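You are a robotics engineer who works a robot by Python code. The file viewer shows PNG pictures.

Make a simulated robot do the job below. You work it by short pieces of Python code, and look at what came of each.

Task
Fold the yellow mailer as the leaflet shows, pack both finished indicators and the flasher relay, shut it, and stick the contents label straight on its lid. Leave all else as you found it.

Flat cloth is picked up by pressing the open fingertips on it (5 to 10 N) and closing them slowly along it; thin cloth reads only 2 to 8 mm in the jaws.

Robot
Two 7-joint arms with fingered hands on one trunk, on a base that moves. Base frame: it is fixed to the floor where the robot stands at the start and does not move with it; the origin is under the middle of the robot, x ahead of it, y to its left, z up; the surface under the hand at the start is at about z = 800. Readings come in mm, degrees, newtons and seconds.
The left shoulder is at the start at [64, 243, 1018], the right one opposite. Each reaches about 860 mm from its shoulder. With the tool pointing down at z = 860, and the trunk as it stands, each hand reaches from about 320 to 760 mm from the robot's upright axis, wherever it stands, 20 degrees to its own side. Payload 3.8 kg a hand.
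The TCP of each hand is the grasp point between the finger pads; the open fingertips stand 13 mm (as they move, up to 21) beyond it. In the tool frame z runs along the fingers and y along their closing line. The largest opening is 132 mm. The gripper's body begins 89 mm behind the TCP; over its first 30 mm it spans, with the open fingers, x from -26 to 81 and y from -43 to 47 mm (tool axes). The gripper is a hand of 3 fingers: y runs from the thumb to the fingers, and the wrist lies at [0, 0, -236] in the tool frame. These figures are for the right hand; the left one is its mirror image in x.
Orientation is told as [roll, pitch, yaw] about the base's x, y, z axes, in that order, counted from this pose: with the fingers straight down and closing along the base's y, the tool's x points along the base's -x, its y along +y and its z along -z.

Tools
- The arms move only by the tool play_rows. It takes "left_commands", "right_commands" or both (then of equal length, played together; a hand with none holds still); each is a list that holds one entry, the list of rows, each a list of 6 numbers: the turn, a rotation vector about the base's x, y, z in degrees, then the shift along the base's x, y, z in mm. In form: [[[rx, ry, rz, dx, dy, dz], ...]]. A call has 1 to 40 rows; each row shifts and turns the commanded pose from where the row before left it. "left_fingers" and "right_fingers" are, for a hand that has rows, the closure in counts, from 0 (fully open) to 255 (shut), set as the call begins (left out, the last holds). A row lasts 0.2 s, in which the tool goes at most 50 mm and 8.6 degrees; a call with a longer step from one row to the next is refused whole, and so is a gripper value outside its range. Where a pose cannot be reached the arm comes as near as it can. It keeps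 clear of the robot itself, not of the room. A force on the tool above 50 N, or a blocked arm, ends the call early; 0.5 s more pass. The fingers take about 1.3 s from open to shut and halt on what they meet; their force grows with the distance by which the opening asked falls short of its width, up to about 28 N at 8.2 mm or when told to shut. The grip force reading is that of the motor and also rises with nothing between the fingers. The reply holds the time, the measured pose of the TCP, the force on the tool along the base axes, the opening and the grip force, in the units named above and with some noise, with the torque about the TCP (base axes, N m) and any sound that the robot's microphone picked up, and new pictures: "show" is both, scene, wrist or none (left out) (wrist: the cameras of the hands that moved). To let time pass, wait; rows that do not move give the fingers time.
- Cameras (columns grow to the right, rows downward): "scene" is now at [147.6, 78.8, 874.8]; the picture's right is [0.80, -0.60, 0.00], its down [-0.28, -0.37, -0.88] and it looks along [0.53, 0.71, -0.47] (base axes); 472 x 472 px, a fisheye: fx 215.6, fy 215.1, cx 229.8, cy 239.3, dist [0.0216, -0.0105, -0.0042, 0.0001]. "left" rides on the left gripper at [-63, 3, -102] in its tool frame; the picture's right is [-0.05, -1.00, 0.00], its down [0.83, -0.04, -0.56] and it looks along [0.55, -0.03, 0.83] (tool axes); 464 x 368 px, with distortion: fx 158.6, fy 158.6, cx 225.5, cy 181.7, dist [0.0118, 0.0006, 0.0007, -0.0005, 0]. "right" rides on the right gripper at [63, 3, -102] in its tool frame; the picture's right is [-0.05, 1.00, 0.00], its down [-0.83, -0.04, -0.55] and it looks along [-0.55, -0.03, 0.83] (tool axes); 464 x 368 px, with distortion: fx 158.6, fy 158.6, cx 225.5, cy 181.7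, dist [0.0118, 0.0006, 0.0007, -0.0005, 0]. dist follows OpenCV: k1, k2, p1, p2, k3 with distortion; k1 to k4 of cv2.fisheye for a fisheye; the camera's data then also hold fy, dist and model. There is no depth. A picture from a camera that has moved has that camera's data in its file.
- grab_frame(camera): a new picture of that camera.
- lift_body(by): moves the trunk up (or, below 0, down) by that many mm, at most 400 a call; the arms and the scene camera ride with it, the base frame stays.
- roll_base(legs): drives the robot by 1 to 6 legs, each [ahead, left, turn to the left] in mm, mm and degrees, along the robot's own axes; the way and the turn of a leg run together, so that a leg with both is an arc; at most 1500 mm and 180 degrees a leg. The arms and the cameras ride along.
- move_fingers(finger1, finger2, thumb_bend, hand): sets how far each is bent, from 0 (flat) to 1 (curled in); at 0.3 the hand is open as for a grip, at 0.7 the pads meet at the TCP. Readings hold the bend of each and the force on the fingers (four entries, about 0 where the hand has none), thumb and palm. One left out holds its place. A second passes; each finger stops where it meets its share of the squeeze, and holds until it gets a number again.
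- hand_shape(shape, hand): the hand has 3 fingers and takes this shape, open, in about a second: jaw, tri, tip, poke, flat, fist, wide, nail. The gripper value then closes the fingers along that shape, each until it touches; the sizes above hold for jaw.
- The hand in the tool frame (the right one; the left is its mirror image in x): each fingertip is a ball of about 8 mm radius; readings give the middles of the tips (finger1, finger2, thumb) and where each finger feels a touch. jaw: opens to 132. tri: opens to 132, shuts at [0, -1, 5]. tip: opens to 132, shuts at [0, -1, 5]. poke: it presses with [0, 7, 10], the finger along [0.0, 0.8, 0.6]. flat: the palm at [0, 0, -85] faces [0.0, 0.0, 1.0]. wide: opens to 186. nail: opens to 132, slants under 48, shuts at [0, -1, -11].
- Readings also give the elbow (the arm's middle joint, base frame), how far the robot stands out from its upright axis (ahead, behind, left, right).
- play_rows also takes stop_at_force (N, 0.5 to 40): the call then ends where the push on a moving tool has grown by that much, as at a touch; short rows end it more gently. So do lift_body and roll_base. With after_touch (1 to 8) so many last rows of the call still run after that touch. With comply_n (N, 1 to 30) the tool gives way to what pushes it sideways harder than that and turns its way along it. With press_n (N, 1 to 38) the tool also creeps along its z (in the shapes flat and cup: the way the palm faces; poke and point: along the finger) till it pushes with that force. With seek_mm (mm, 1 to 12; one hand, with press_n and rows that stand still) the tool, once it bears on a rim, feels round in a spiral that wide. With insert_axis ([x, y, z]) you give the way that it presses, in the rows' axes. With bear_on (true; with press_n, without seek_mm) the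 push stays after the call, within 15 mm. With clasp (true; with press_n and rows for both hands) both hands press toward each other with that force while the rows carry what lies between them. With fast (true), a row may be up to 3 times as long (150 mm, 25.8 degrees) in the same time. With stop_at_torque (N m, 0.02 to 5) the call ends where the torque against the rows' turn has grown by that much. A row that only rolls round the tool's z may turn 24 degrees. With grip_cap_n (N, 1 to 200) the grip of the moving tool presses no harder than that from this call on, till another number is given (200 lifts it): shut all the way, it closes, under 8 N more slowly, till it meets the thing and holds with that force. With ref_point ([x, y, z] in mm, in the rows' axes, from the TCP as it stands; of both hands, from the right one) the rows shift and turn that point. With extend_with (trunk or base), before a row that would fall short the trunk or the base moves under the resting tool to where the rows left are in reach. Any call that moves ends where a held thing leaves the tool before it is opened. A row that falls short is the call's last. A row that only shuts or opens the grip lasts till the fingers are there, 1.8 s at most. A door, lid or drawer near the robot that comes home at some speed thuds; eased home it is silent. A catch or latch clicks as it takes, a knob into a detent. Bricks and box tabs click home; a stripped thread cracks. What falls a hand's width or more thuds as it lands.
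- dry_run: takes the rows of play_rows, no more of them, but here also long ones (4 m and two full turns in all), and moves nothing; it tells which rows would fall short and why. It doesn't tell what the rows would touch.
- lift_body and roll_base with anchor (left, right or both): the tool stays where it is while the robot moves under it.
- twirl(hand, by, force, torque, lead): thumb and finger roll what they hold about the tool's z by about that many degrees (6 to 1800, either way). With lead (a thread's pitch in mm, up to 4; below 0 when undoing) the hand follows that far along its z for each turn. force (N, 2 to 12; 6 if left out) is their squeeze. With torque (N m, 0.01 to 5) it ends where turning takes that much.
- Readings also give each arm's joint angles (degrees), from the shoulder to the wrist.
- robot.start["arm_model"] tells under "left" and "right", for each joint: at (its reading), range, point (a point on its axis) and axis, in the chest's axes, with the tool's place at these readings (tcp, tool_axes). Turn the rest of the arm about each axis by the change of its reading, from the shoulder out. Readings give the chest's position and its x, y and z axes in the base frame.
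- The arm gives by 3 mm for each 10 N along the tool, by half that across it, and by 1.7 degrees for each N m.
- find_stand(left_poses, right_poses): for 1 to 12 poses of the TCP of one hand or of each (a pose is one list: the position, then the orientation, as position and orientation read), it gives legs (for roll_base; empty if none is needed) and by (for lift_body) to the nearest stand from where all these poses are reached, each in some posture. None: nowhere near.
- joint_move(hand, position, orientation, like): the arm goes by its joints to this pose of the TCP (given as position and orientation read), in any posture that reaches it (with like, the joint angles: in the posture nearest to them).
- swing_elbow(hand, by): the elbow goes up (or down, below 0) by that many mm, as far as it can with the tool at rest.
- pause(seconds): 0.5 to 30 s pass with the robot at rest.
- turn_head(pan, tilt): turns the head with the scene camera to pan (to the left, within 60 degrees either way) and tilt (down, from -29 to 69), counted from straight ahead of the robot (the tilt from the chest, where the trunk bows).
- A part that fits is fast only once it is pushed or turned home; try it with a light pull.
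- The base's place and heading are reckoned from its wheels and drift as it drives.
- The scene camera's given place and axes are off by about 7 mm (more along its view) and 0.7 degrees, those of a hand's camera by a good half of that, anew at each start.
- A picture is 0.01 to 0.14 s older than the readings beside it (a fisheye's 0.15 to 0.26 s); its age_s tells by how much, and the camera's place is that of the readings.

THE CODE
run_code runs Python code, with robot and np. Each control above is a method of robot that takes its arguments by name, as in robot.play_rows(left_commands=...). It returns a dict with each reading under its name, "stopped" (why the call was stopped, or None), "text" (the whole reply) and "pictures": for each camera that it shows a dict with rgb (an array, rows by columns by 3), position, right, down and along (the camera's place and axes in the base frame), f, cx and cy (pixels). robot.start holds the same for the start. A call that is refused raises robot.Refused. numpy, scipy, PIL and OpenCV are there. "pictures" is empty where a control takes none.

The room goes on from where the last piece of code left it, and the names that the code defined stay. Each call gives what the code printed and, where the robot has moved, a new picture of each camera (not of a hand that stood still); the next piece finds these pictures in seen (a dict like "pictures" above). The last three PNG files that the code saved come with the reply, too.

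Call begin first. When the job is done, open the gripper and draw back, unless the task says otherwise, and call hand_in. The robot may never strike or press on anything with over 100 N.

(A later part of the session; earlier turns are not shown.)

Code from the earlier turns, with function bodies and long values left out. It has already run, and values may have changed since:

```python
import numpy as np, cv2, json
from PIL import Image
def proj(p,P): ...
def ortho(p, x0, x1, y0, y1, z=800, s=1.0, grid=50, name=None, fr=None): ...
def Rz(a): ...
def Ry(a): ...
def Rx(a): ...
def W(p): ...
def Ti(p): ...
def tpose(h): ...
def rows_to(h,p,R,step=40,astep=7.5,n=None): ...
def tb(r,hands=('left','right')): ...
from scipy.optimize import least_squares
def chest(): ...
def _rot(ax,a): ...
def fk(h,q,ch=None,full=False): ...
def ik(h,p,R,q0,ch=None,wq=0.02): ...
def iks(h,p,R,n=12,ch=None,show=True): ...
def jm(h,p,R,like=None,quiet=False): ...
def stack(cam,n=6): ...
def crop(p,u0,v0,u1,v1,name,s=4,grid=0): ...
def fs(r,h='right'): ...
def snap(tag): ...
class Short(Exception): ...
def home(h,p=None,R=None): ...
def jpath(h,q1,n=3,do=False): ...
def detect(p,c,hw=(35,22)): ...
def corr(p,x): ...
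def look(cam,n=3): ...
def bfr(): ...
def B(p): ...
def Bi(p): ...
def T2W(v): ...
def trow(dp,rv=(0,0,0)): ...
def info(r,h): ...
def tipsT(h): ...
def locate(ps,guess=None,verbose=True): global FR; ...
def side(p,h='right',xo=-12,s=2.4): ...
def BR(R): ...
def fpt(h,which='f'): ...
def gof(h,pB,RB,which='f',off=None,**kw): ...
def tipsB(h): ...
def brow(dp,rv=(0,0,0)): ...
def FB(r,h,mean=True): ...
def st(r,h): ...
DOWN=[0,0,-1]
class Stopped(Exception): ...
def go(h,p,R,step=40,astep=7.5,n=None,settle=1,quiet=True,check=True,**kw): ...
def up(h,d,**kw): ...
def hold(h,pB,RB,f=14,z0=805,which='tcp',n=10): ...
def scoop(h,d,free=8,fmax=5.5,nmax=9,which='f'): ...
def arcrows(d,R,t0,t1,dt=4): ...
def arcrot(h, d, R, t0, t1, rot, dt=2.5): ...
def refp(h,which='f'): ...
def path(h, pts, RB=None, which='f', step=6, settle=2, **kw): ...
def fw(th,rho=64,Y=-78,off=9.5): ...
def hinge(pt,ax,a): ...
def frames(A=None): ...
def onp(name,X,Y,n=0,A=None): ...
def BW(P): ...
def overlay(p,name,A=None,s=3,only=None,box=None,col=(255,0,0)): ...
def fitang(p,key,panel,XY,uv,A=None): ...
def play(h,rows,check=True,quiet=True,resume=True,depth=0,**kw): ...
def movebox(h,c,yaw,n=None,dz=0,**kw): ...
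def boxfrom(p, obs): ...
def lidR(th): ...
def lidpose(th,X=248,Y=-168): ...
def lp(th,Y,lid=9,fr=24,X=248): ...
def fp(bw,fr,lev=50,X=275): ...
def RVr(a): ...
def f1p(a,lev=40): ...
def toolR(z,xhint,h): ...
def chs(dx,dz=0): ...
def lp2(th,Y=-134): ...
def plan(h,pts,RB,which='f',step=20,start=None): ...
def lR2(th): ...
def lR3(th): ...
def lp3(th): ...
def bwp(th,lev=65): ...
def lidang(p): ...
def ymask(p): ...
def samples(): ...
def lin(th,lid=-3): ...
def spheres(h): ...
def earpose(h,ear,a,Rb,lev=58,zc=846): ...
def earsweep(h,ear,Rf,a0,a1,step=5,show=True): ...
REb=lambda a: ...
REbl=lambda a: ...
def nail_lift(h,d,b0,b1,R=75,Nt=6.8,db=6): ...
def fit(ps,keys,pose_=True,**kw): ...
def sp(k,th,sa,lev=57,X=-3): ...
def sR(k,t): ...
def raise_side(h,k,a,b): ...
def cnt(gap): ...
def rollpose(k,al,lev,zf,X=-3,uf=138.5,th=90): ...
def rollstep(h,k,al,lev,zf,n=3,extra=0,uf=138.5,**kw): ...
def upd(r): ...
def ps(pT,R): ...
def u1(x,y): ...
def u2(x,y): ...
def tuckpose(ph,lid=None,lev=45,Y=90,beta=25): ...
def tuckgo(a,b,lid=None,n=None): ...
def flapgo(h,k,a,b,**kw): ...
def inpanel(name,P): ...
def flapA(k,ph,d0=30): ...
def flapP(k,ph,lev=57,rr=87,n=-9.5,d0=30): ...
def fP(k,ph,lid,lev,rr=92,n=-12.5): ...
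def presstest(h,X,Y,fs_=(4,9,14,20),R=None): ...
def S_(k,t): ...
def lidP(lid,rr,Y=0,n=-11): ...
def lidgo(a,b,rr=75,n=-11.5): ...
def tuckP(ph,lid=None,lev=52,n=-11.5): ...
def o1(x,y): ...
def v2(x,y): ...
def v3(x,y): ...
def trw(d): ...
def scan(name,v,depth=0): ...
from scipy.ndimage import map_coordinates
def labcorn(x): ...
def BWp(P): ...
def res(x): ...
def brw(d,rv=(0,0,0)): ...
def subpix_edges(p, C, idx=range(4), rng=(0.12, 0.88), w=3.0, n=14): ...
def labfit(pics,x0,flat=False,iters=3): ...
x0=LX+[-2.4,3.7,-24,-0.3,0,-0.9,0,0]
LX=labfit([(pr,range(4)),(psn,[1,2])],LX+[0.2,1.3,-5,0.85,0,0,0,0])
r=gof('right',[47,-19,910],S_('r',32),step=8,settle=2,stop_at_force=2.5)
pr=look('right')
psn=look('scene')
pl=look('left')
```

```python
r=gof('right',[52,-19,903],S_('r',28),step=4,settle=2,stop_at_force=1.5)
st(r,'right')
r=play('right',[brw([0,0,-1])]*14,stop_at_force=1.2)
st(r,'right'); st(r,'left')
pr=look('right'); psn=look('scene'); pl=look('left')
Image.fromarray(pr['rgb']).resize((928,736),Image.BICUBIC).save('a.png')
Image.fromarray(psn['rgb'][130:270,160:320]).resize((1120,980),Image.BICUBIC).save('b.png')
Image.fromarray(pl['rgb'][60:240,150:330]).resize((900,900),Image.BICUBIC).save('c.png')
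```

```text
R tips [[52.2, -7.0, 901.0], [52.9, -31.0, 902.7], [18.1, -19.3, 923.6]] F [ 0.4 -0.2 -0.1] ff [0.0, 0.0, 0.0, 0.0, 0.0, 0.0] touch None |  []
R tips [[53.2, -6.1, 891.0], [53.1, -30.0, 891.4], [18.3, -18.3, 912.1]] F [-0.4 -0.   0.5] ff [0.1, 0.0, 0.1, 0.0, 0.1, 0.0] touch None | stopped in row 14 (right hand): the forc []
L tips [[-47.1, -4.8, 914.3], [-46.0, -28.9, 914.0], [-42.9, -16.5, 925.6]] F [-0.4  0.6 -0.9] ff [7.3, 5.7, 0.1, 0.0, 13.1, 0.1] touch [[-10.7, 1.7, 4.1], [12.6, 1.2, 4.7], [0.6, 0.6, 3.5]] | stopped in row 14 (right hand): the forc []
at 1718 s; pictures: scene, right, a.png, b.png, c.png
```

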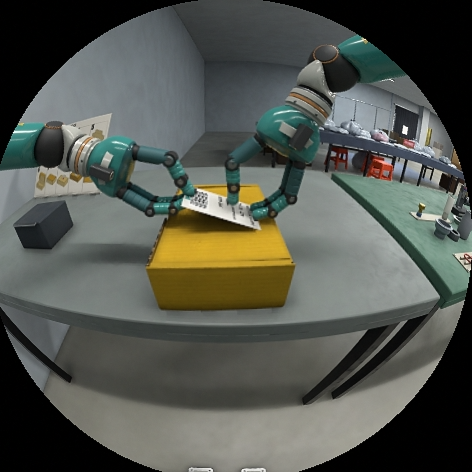

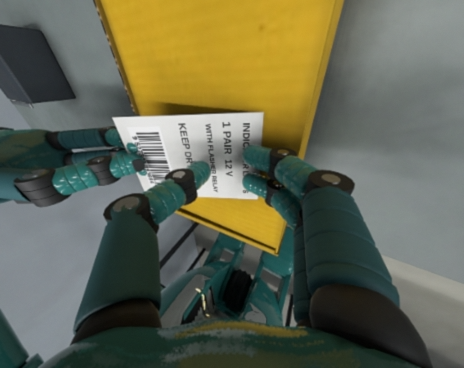

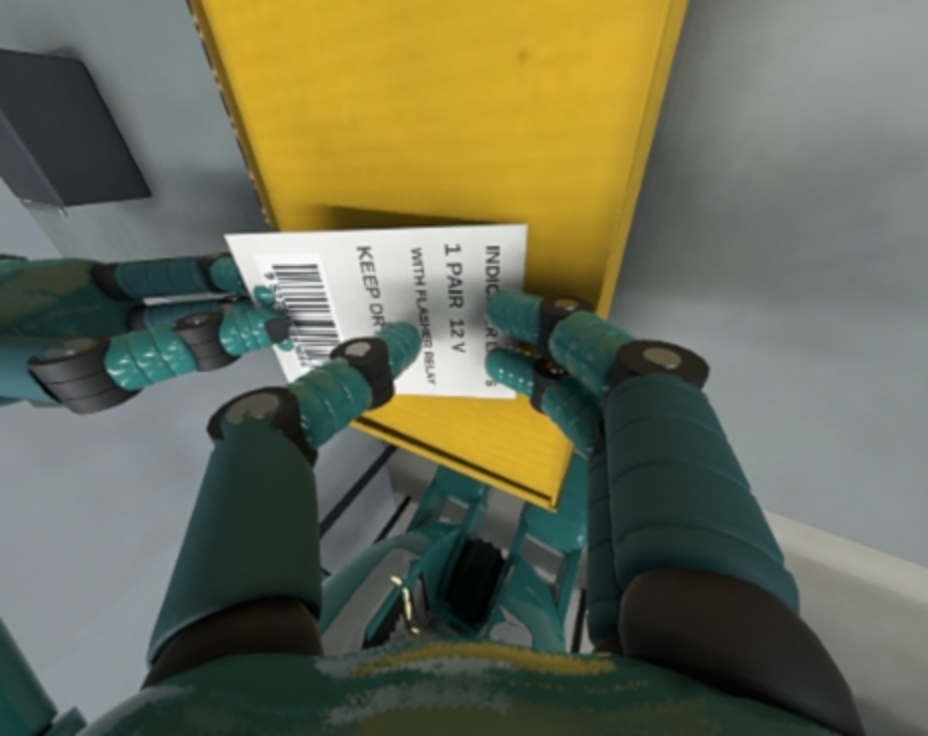

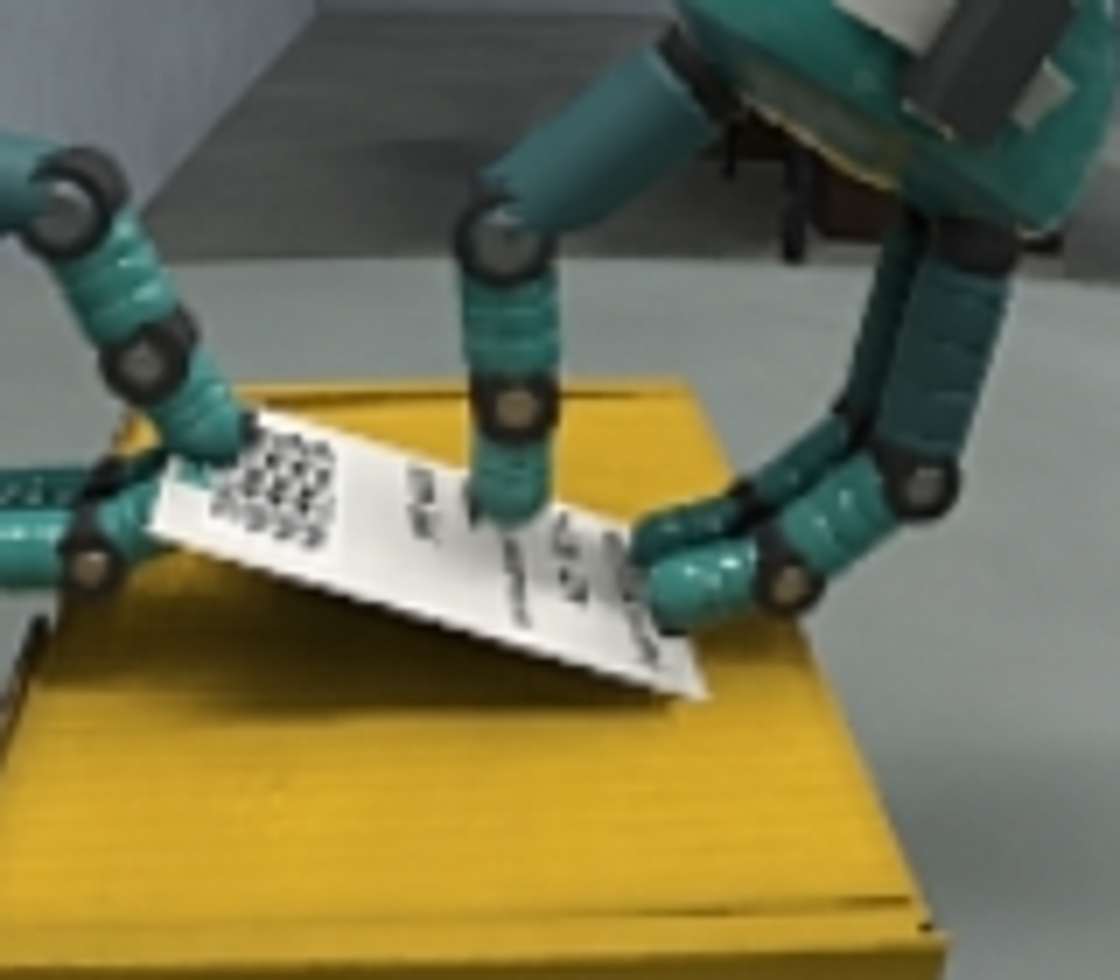

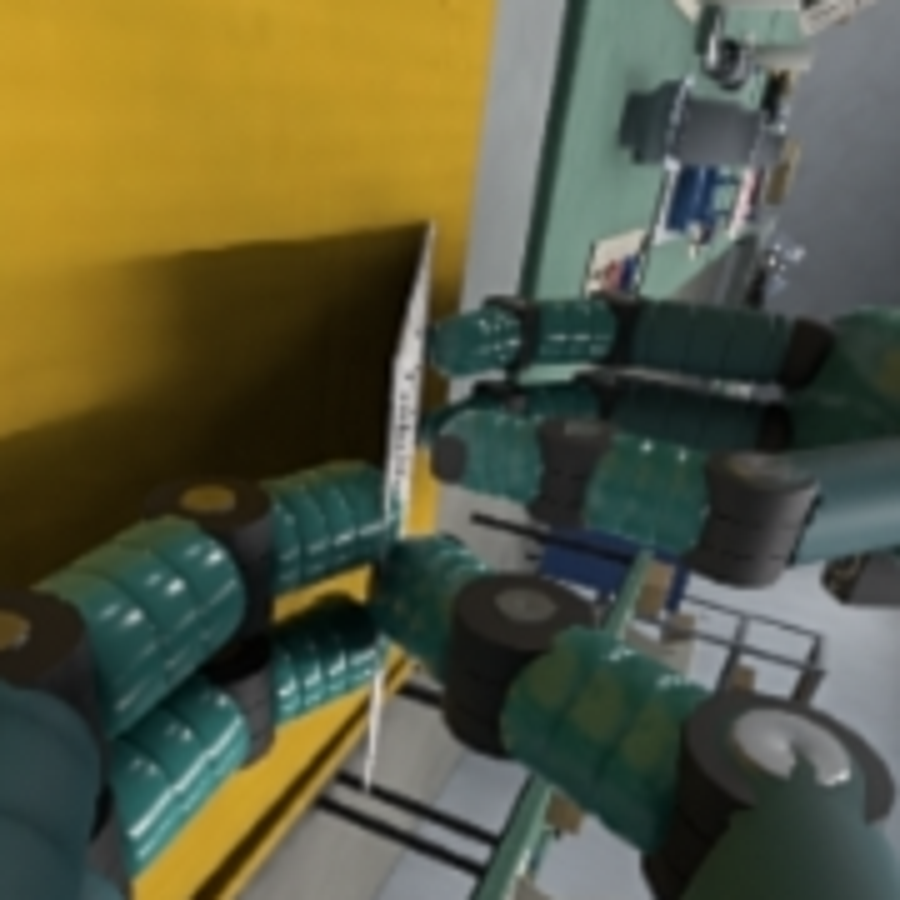

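```python
LX=labfit([(pr,range(4)),(psn,[2])],LX+[0,0,-0.5,0,0,0,0,0])
ortho(pr,-120,120,-160,160,z=881,s=3,grid=20,name='a.png',fr=bfr())
ortho(psn,-120,120,-160,160,z=881,s=3,grid=20,name='b.png',fr=bfr())
```

```text
n 48 rms 0.13 pose [3.3, -18.5, 900.9, 0.8, 20.7, 0.5, 114.8, 76.7]
[[-50.9  19.1 921.4]
 [ 56.5  20.7 880.9]
 [ 57.4 -56.  880.3]
 [-50.  -57.6 920.8]]
at 1718 s; pictures: a.png, b.png
```

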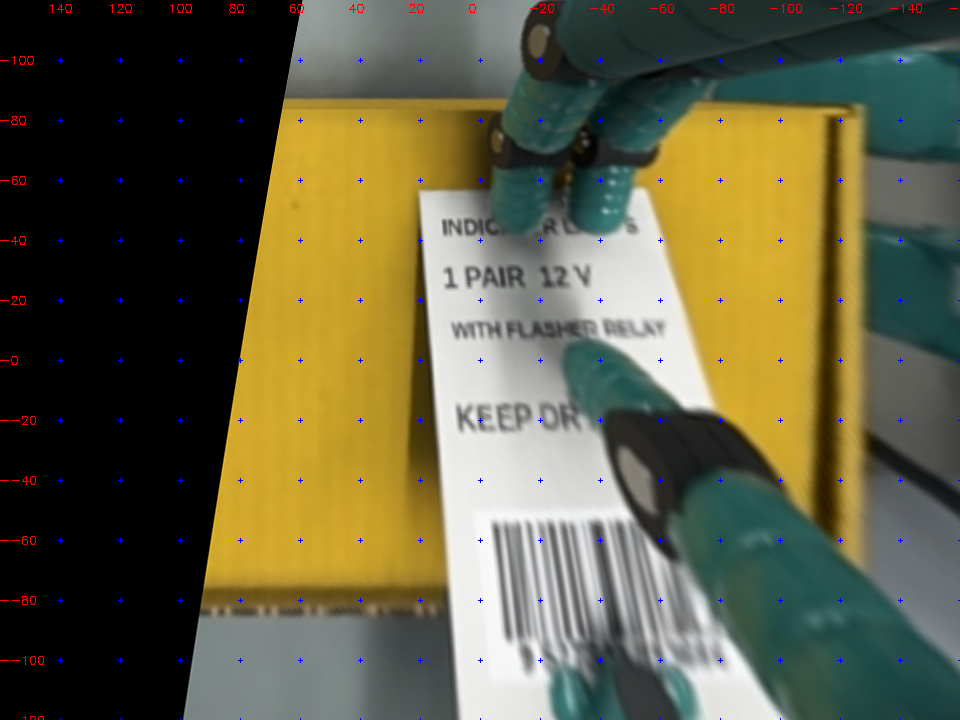

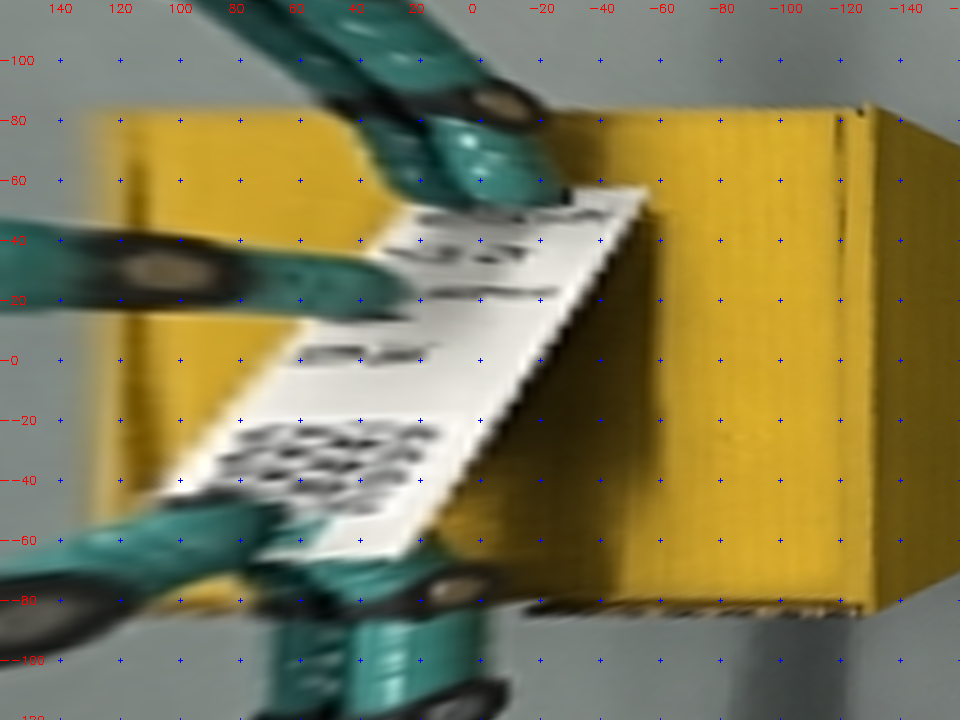

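```python
r=play('right',[[0]*6]*6,press_n=2.5,bear_on=True,insert_axis=DOWN); st(r,'right'); st(r,'left')
pr=look('right'); psn=look('scene'); pl=look('left')
LX=labfit([(pr,range(4)),(psn,[2])],LX)
ortho(pr,-120,120,-160,160,z=881,s=3,grid=20,name='a.png',fr=bfr())
Image.fromarray(pl['rgb'][60:240,150:330]).resize((900,900),Image.BICUBIC).save('c.png')
```

```text
R tips [[53.7, -6.0, 890.5], [53.6, -29.9, 890.8], [18.8, -18.2, 911.6]] F [0.9 0.2 2.4] ff [1.4, 2.3, 0.0, 0.1, 0.1, 0.1] touch [[11.9, 17.6, 14.9], [-11.3, 18.1, 14.9], None] |  []
L tips [[-47.2, -4.9, 914.3], [-46.2, -29.0, 914.0], [-43.0, -16.6, 925.6]] F [-0.4  0.2  0.2] ff [7.4, 6.1, 0.1, 0.0, 13.0, 0.0] touch [[-11.1, 1.7, 4.6], [11.4, 1.1, 3.8], [-0.1, 0.2, 3.7]] |  []
n 48 rms 0.13 pose [3.1, -18.4, 900.9, 0.8, 20.7, 0.5, 114.7, 76.7]
[[-51.   19.2 921.5]
 [ 56.3  20.7 880.9]
 [ 57.2 -56.  880.2]
 [-50.1 -57.5 920.9]]
at 1720 s; pictures: scene, a.png, c.png
```

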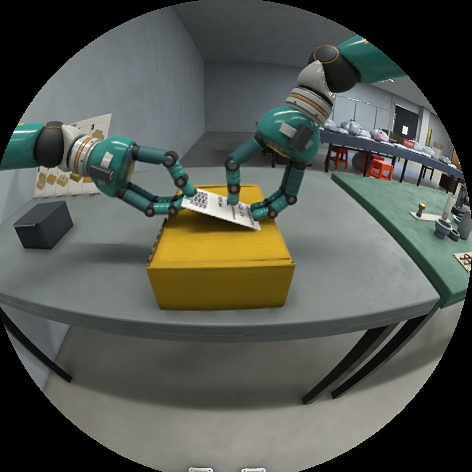

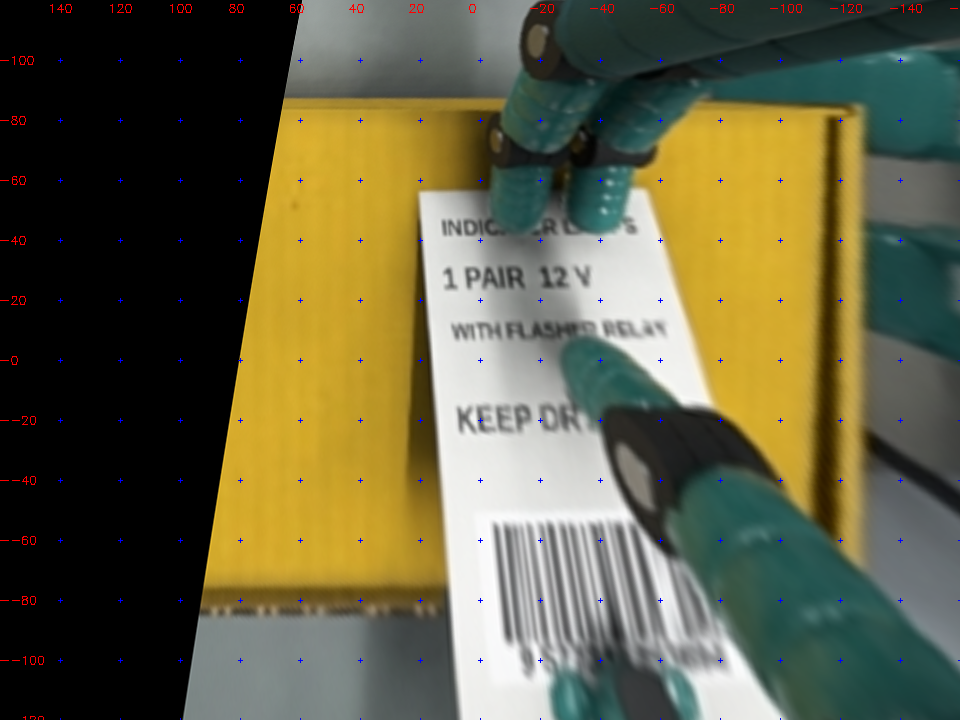

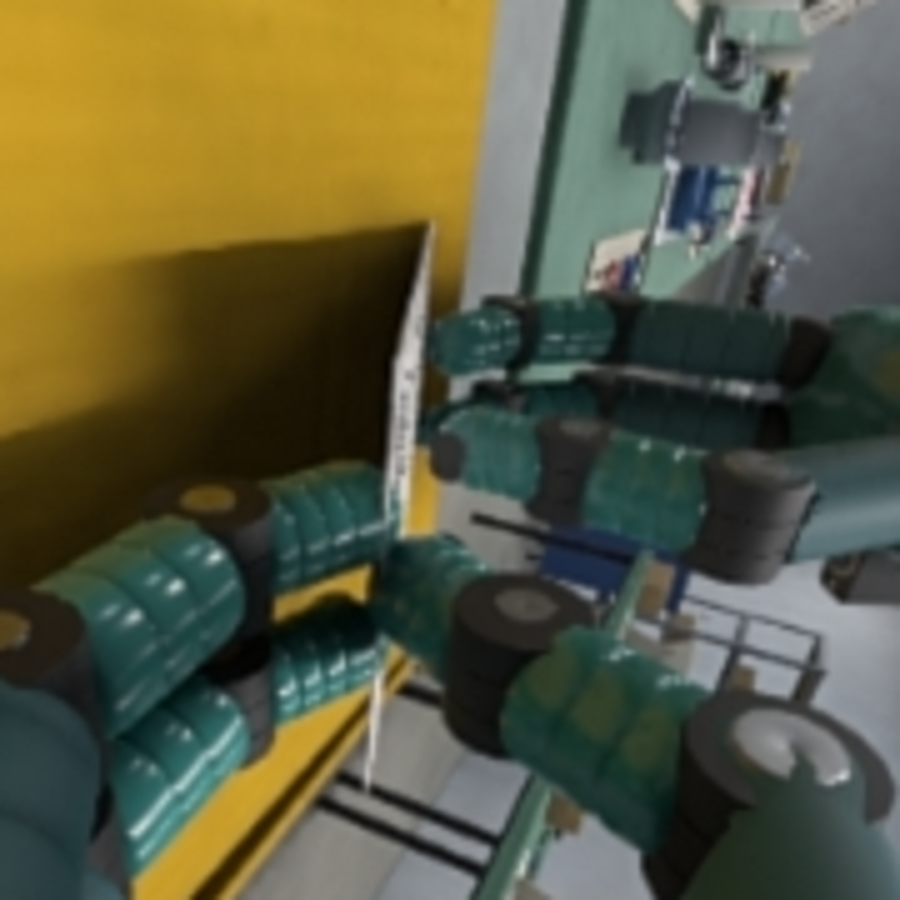

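```python
r=play('left',[brw([0,0.75,0])]*2+[[0]*6]*2); st(r,'left'); st(r,'right')
pr=look('right'); psn=look('scene')
LX=labfit([(pr,range(4)),(psn,[2])],LX)
print(r['left_bend'])
r=upd(robot.move_fingers(thumb_bend=0.62,hand='left')); st(r,'left'); st(r,'right'); print(r['left_bend'])
pr=look('right'); psn=look('scene'); pl=look('left')
LX=labfit([(pr,range(4)),(psn,[2])],LX)
ortho(pr,-120,120,-160,160,z=881,s=3,grid=20,name='a.png',fr=bfr())
Image.fromarray(psn['rgb'][130:270,160:320]).resize((1120,980),Image.BICUBIC).save('b.png')
Image.fromarray(pl['rgb'][60:240,150:330]).resize((900,900),Image.BICUBIC).save('c.png')
```

```text
L tips [[-46.4, -4.0, 912.9], [-45.4, -28.1, 912.6], [-42.3, -15.7, 924.2]] F [-0.6 -0.5  0. ] ff [7.1, 6.3, 0.0, 0.0, 13.1, 0.0] touch [[-10.5, 1.1, 4.5], [11.8, 0.6, 4.2], [-0.1, 0.2, 3.7]] |  []
R tips [[54.8, -5.9, 890.8], [54.4, -29.4, 890.6], [18.4, -18.1, 912.0]] F [0.5 0.7 3.2] ff [1.0, 1.0, 0.1, 0.0, 0.0, 0.0] touch [[12.8, 18.8, 13.8], [-9.5, 19.8, 13.9], None] |  []
n 48 rms 0.12 pose [3.1, -17.9, 900.6, 0.3, 20.8, 0.3, 114.6, 76.6]
[[-50.6  20.1 921.2]
 [ 56.5  20.7 880.5]
 [ 56.7 -55.9 880. ]
 [-50.4 -56.5 920.8]]
[0.71, 0.71, 0.71]
L tips [[-46.3, -3.9, 912.9], [-45.2, -28.0, 912.4], [-34.5, -15.3, 937.5]] F [-0.1 -0.1 -0.3] ff [0.0, 0.0, 0.0, 0.0, 0.0, 0.0] touch None |  []
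R tips [[55.0, -6.9, 890.4], [55.0, -30.9, 890.8], [19.5, -18.7, 911.9]] F [0.9 0.2 2.4] ff [2.7, 0.0, 0.0, 0.0, 0.0, 0.0] touch [[11.5, 18.6, 14.6], None, None] |  []
[0.71, 0.7, 0.63]
n 42 rms 0.36 pose [1.6, -19.3, 900.5, 0.4, 22.2, -3.0, 113.9, 75.9]
[[-52.1  18.2 920.2]
 [ 53.4  19.  877.1]
 [ 55.4 -56.8 880.8]
 [-50.1 -57.6 923.8]]
at 1722 s; pictures: scene, left, a.png, b.png, c.png
```

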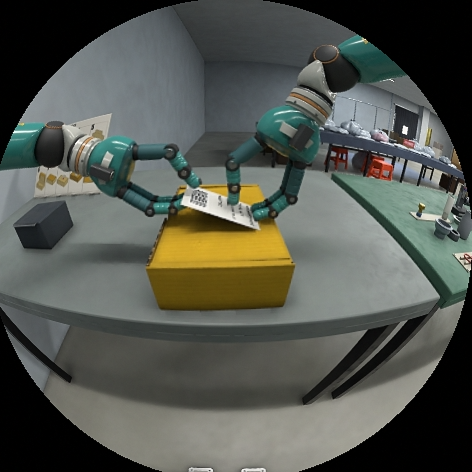

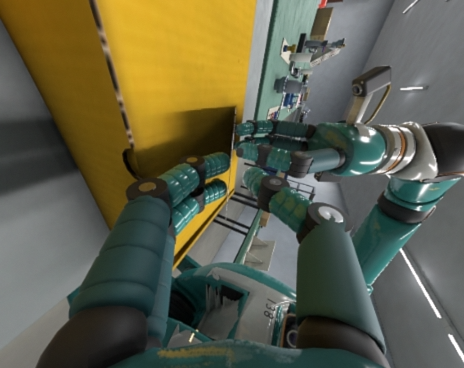

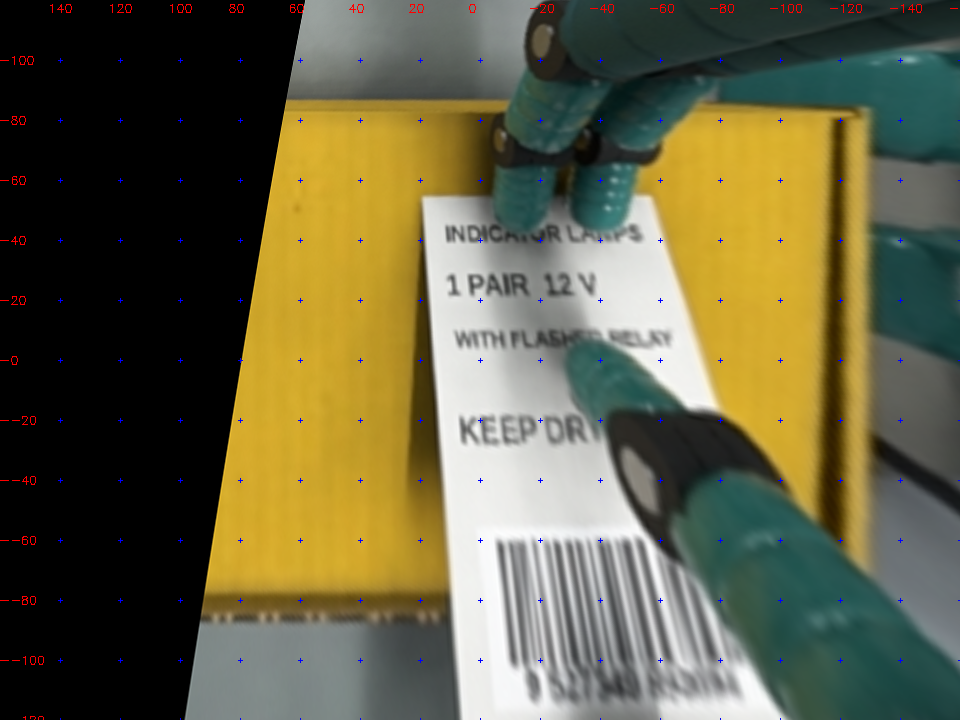

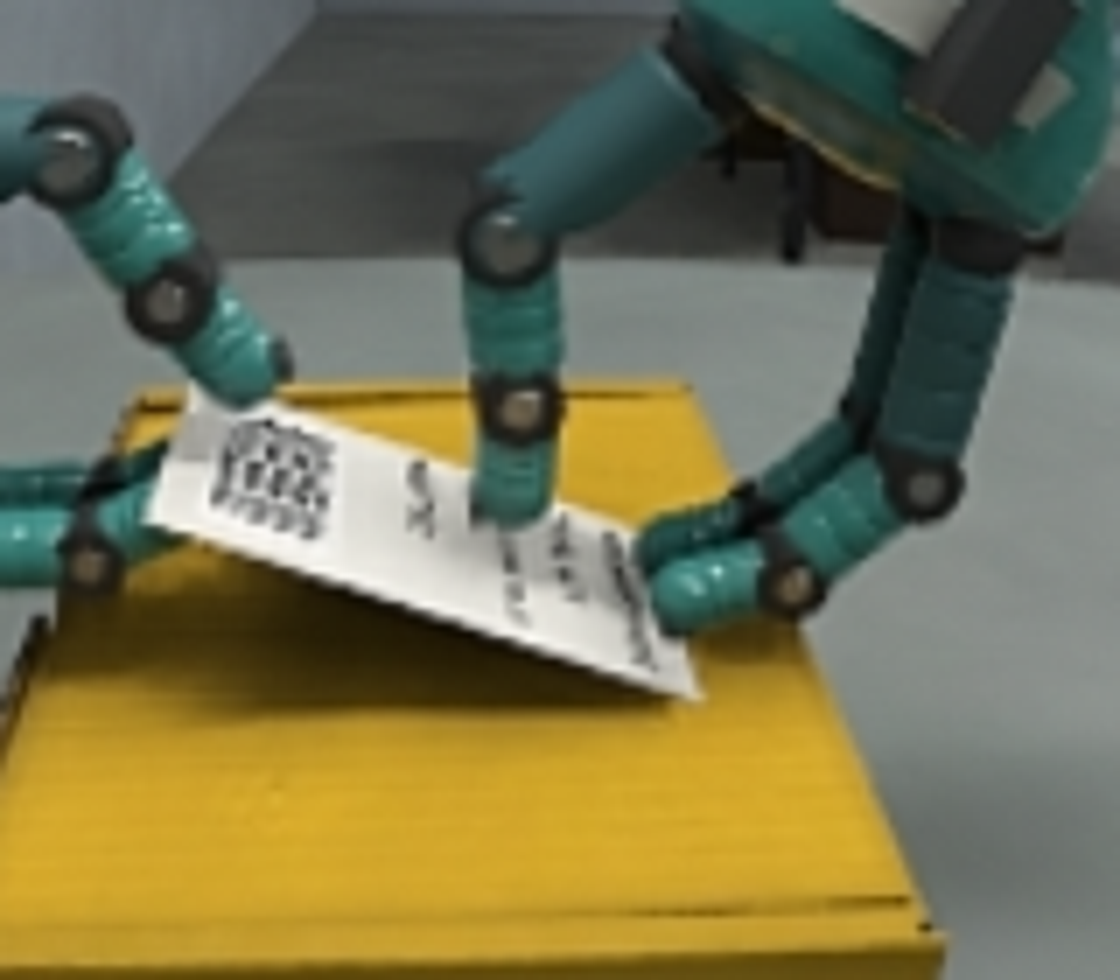

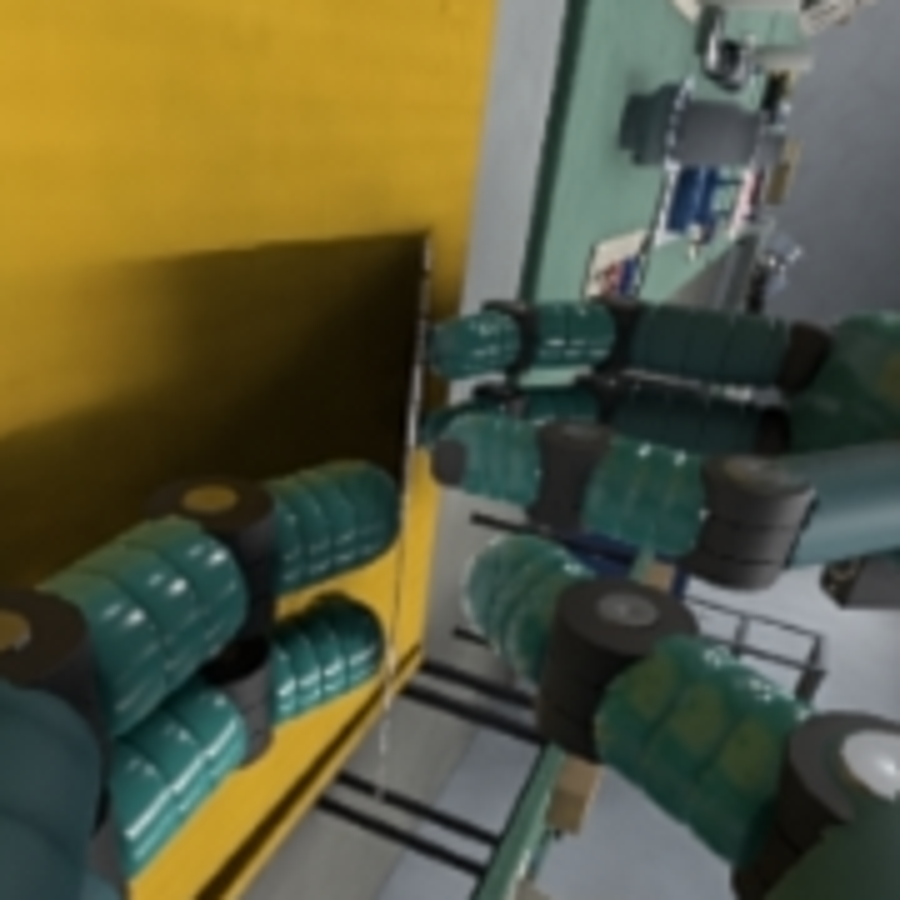

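```python
r=play('left',[brw([-0.4,0,-1.2])]*5+[[0]*6],stop_at_force=2.5); st(r,'left'); st(r,'right')
r=play('left',[brw([-1.5,0,0])]*16+[[0]*6]*2,stop_at_force=3); st(r,'left'); st(r,'right')
pr=look('right'); psn=look('scene'); pl=look('left')
ortho(pr,-120,120,-160,160,z=880,s=3,grid=20,name='a.png',fr=bfr())
Image.fromarray(psn['rgb'][130:270,140:320]).resize((1080,840),Image.BICUBIC).save('b.png')
Image.fromarray(pl['rgb'][60:280,110:330]).resize((880,880),Image.BICUBIC).save('c.png')
```

```text
L tips [[-48.9, -4.3, 907.2], [-47.8, -28.4, 906.7], [-37.7, -15.9, 932.3]] F [ 0.1 -0.9  0.2] ff [0.0, 0.0, 0.0, 0.0, 0.0, 0.0] touch None |  []
R tips [[53.5, -5.8, 890.2], [53.5, -29.5, 890.2], [18.7, -17.7, 911.1]] F [0.4 0.5 2.1] ff [1.7, 0.5, 0.1, 0.0, 0.0, 0.0] touch [[12.9, 18.2, 14.9], [-9.2, 19.6, 15.5], None] |  []
L tips [[-72.3, -3.6, 907.6], [-71.2, -27.7, 907.1], [-61.1, -15.2, 932.7]] F [ 0.5 -0.  -0.1] ff [0.0, 0.0, 0.1, 0.0, 0.0, 0.0] touch None |  []
R tips [[53.5, -6.6, 888.4], [53.5, -30.3, 888.5], [18.7, -18.5, 909.5]] F [ 0.1 -0.3  1.3] ff [0.7, 1.0, 0.0, 0.1, 0.0, 0.0] touch [[14.1, 18.9, 14.1], [-8.8, 19.1, 14.1], None] |  []
at 1728 s; pictures: scene, left, a.png, b.png, c.png
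```

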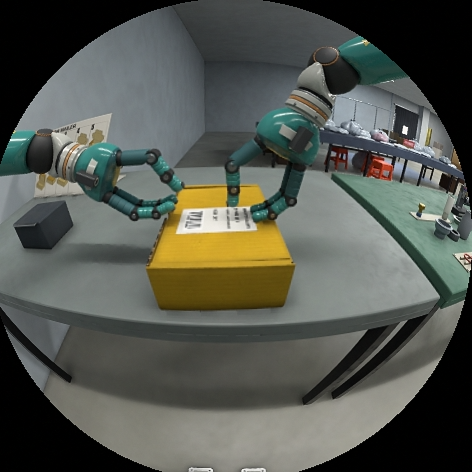

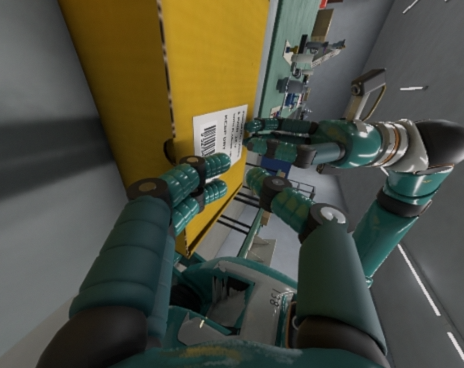

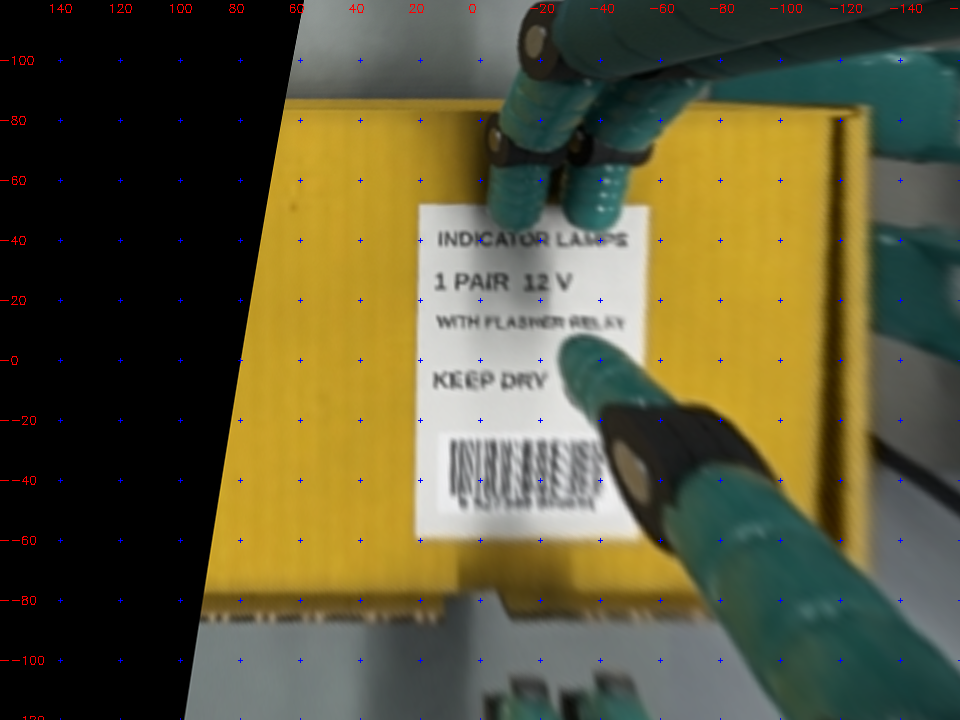

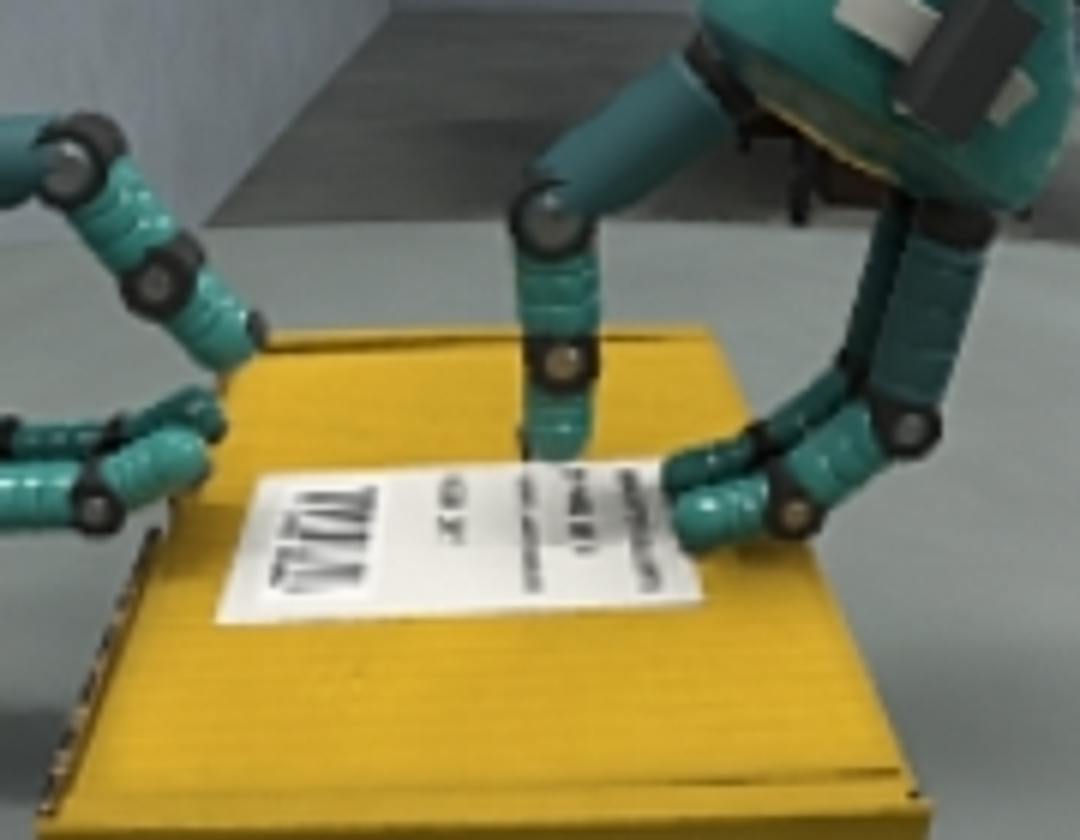

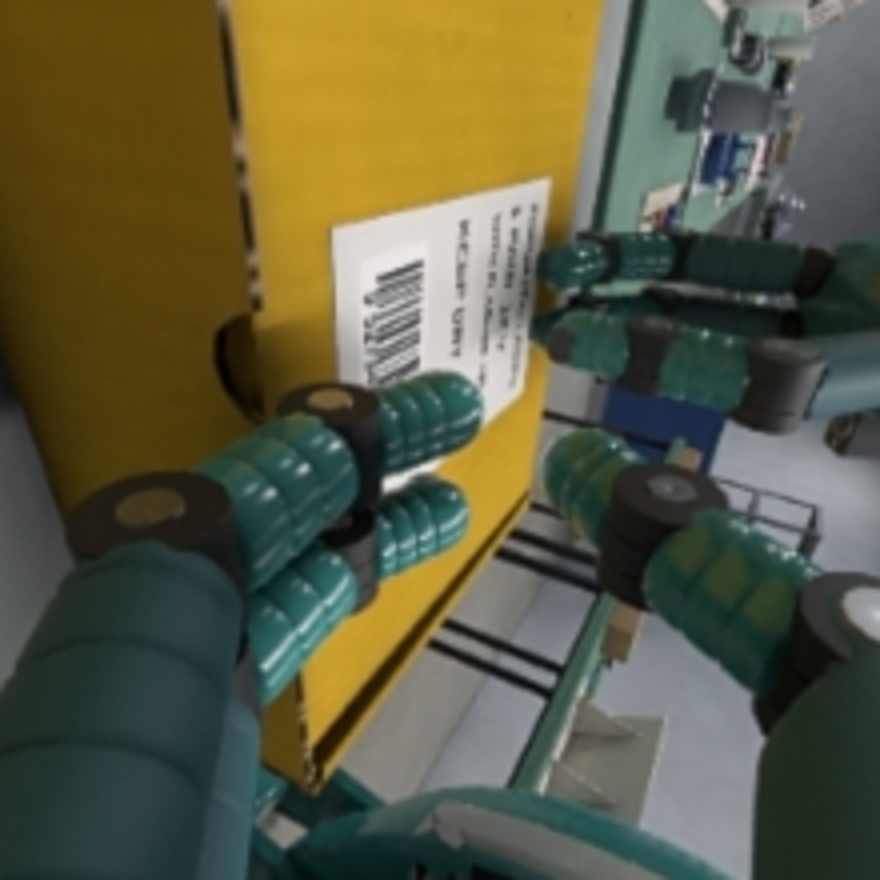

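```python
LX=labfit([(pr,range(4)),(psn,[0,2,3])],[-4.5,-17,879.3,-0.5,-1.2,0,113.6,76],flat=True)
r=play('left',[brw([-4,0,3])]*10+[[0]*6]); st(r,'left')
r=play('right',[brw([0.6,-0.35,0])]*7+[[0]*6]*2,press_n=2,bear_on=True,insert_axis=DOWN); st(r,'right')
pr=look('right'); psn=look('scene'); pl=look('left')
LX=labfit([(pr,range(4)),(psn,[0,2,3])],[LX[0]+1.5,LX[1]-1,879.3,LX[3],-1.2,0,113.6,76],flat=True)
ortho(pr,-120,120,-160,160,z=880,s=3,grid=20,name='a.png',fr=bfr())
ortho(pl,-120,120,-160,160,z=880,s=3,grid=20,name='b.png',fr=bfr())
```

```text
n 83 rms 0.28 pose [-5.0, -17.4, 879.1, -0.4, -1.1, 0.0, 113.6, 76.9]
[[-61.5  21.5 878. ]
 [ 52.1  20.6 880.2]
 [ 51.5 -56.3 880.2]
 [-62.1 -55.4 878. ]]
L tips [[-113.5, -3.9, 938.2], [-112.5, -28.0, 937.9], [-102.4, -15.4, 963.4]] F [-0.1  0.2 -0.7] ff [0.1, 0.1, 0.0, 0.0, 0.0, 0.1] touch None |  []
R tips [[57.2, -9.8, 889.5], [58.1, -34.9, 889.9], [21.9, -22.3, 910.9]] F [-0.4 -0.3  1.3] ff [2.4, 0.1, 0.1, 0.1, 0.0, 0.1] touch [[12.8, 24.3, 11.7], None, None] |  []
n 83 rms 0.26 pose [-4.8, -18.7, 879.4, -0.5, -1.2, -0.0, 113.8, 76.7]
[[-61.3  20.1 878.2]
 [ 52.5  19.1 880.5]
 [ 51.7 -57.6 880.5]
 [-62.  -56.5 878.2]]
at 1732 s; pictures: scene, right, left, a.png, b.png
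```

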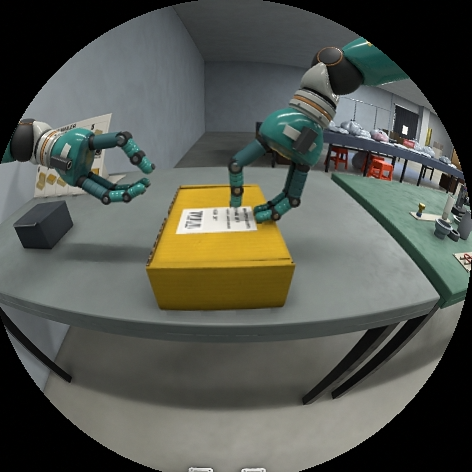

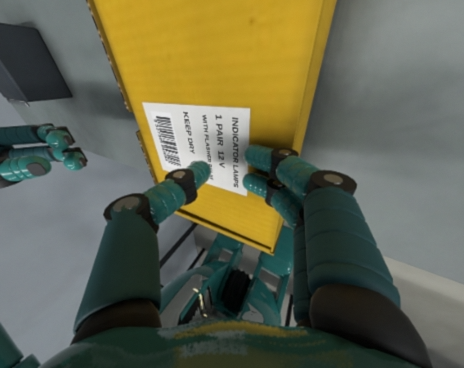

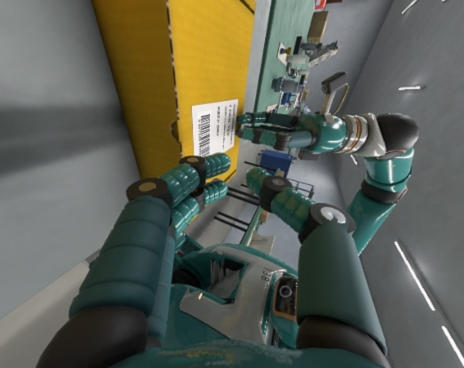

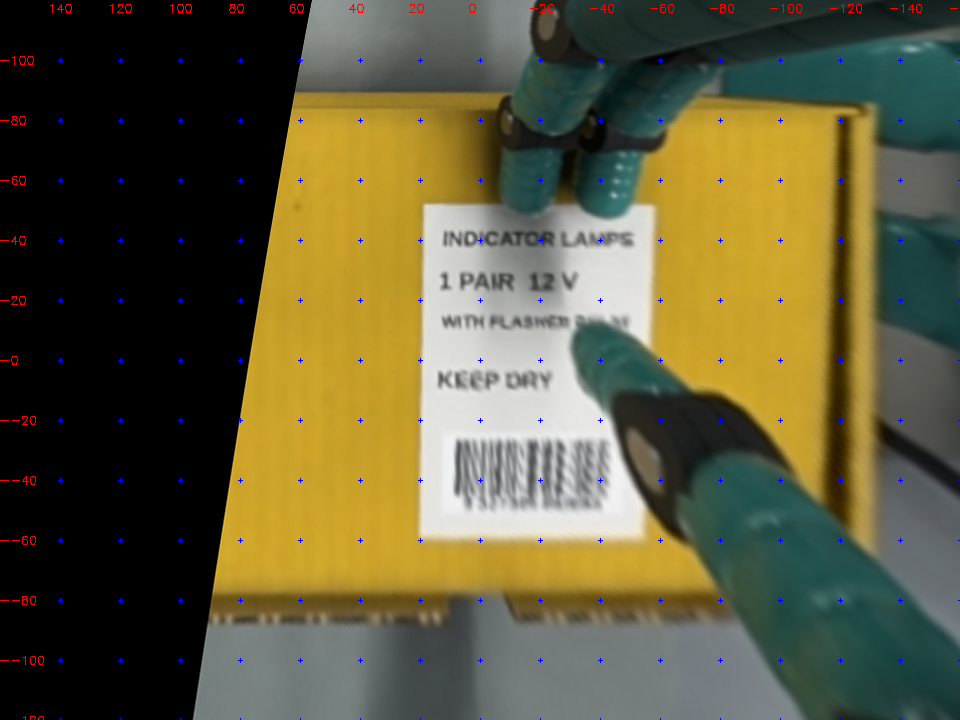

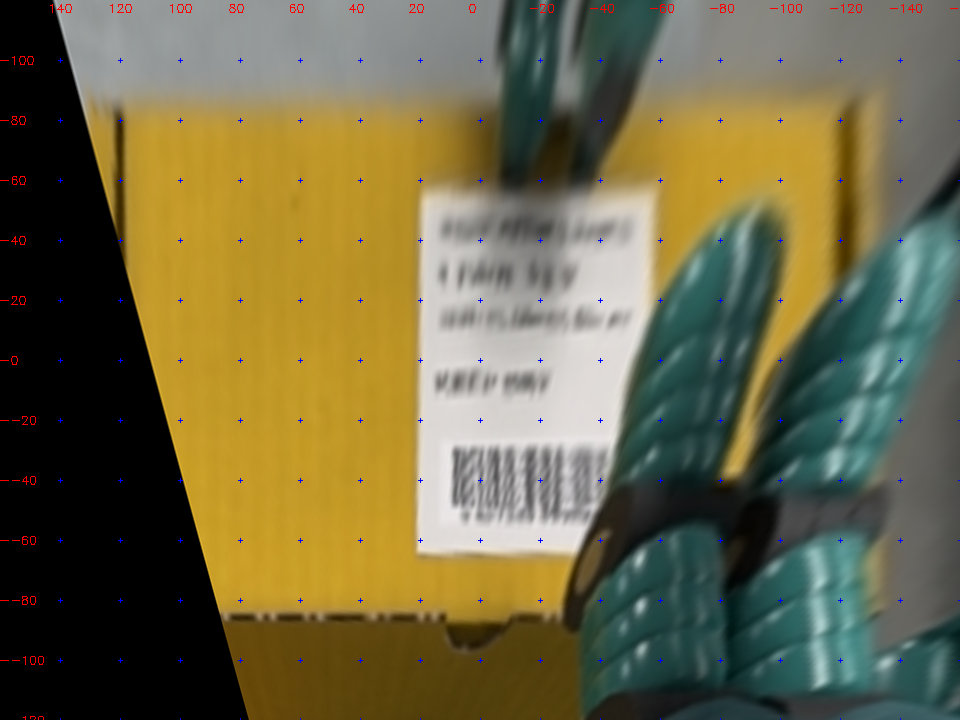

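```python
r=play('right',[brw([0,0,4])]*10+[[0]*6])
r=play('left',[brw([-16,0,8])]*10+[[0]*6],left_fingers=120)
tb(r,('left',))
r=gof('right',[40,-19,985],S_('r',10),step=15,settle=1)
r=upd(robot.move_fingers(finger1=0.2,finger2=0.2,thumb_bend=0.35,hand='right')); print(r['right_fingertips'])
r=gof('right',[-5,-18,930],S_('r',-10),step=12,settle=2,stop_at_force=3)
st(r,'right'); tb(r,('right',))
pr=look('right'); psn=look('scene'); pl=look('left')
Image.fromarray(psn['rgb'][70:300,90:330]).resize((960,920),Image.BICUBIC).save('b.png')
ortho(pr,-120,120,-160,160,z=880,s=3,grid=20,name='a.png',fr=bfr())
```

```text
t 1736.7 stopped: None
  left [ 444.9  266.1 1025.9] [-63.6   0.7   3.3] F [0.  0.4 0.4] w 69.7 g 0.0 J [64, 84, -63, 81, -19, 71, -94]
  > left joints allow a turn about the tool's z of: [100.0, -290.0]
[[12.1, 35.5, 8.1], [-11.4, 34.1, 8.2], [0.1, -39.4, 7.0]]
R tips [[34.6, -8.0, 941.1], [36.8, -31.9, 941.8], [-105.4, -20.5, 914.5]] F [ 0.3 -0.3  0.1] ff [0.1, 0.1, 0.0, 0.1, 0.1, 0.1] touch None |  []
t 1743.8 stopped: None
  right [450.4  34.2 930.5] [   9.9   -0.2 -177.4] F [-0.3 -0.1 -0.4] w 127.4 g 0.0 J [121, 12, -114, 63, -55, 72, -31]
  > right joints allow a turn about the tool's z of: [220.0, -140.0]
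at 1744 s; pictures: scene, right, left, b.png, a.png
```

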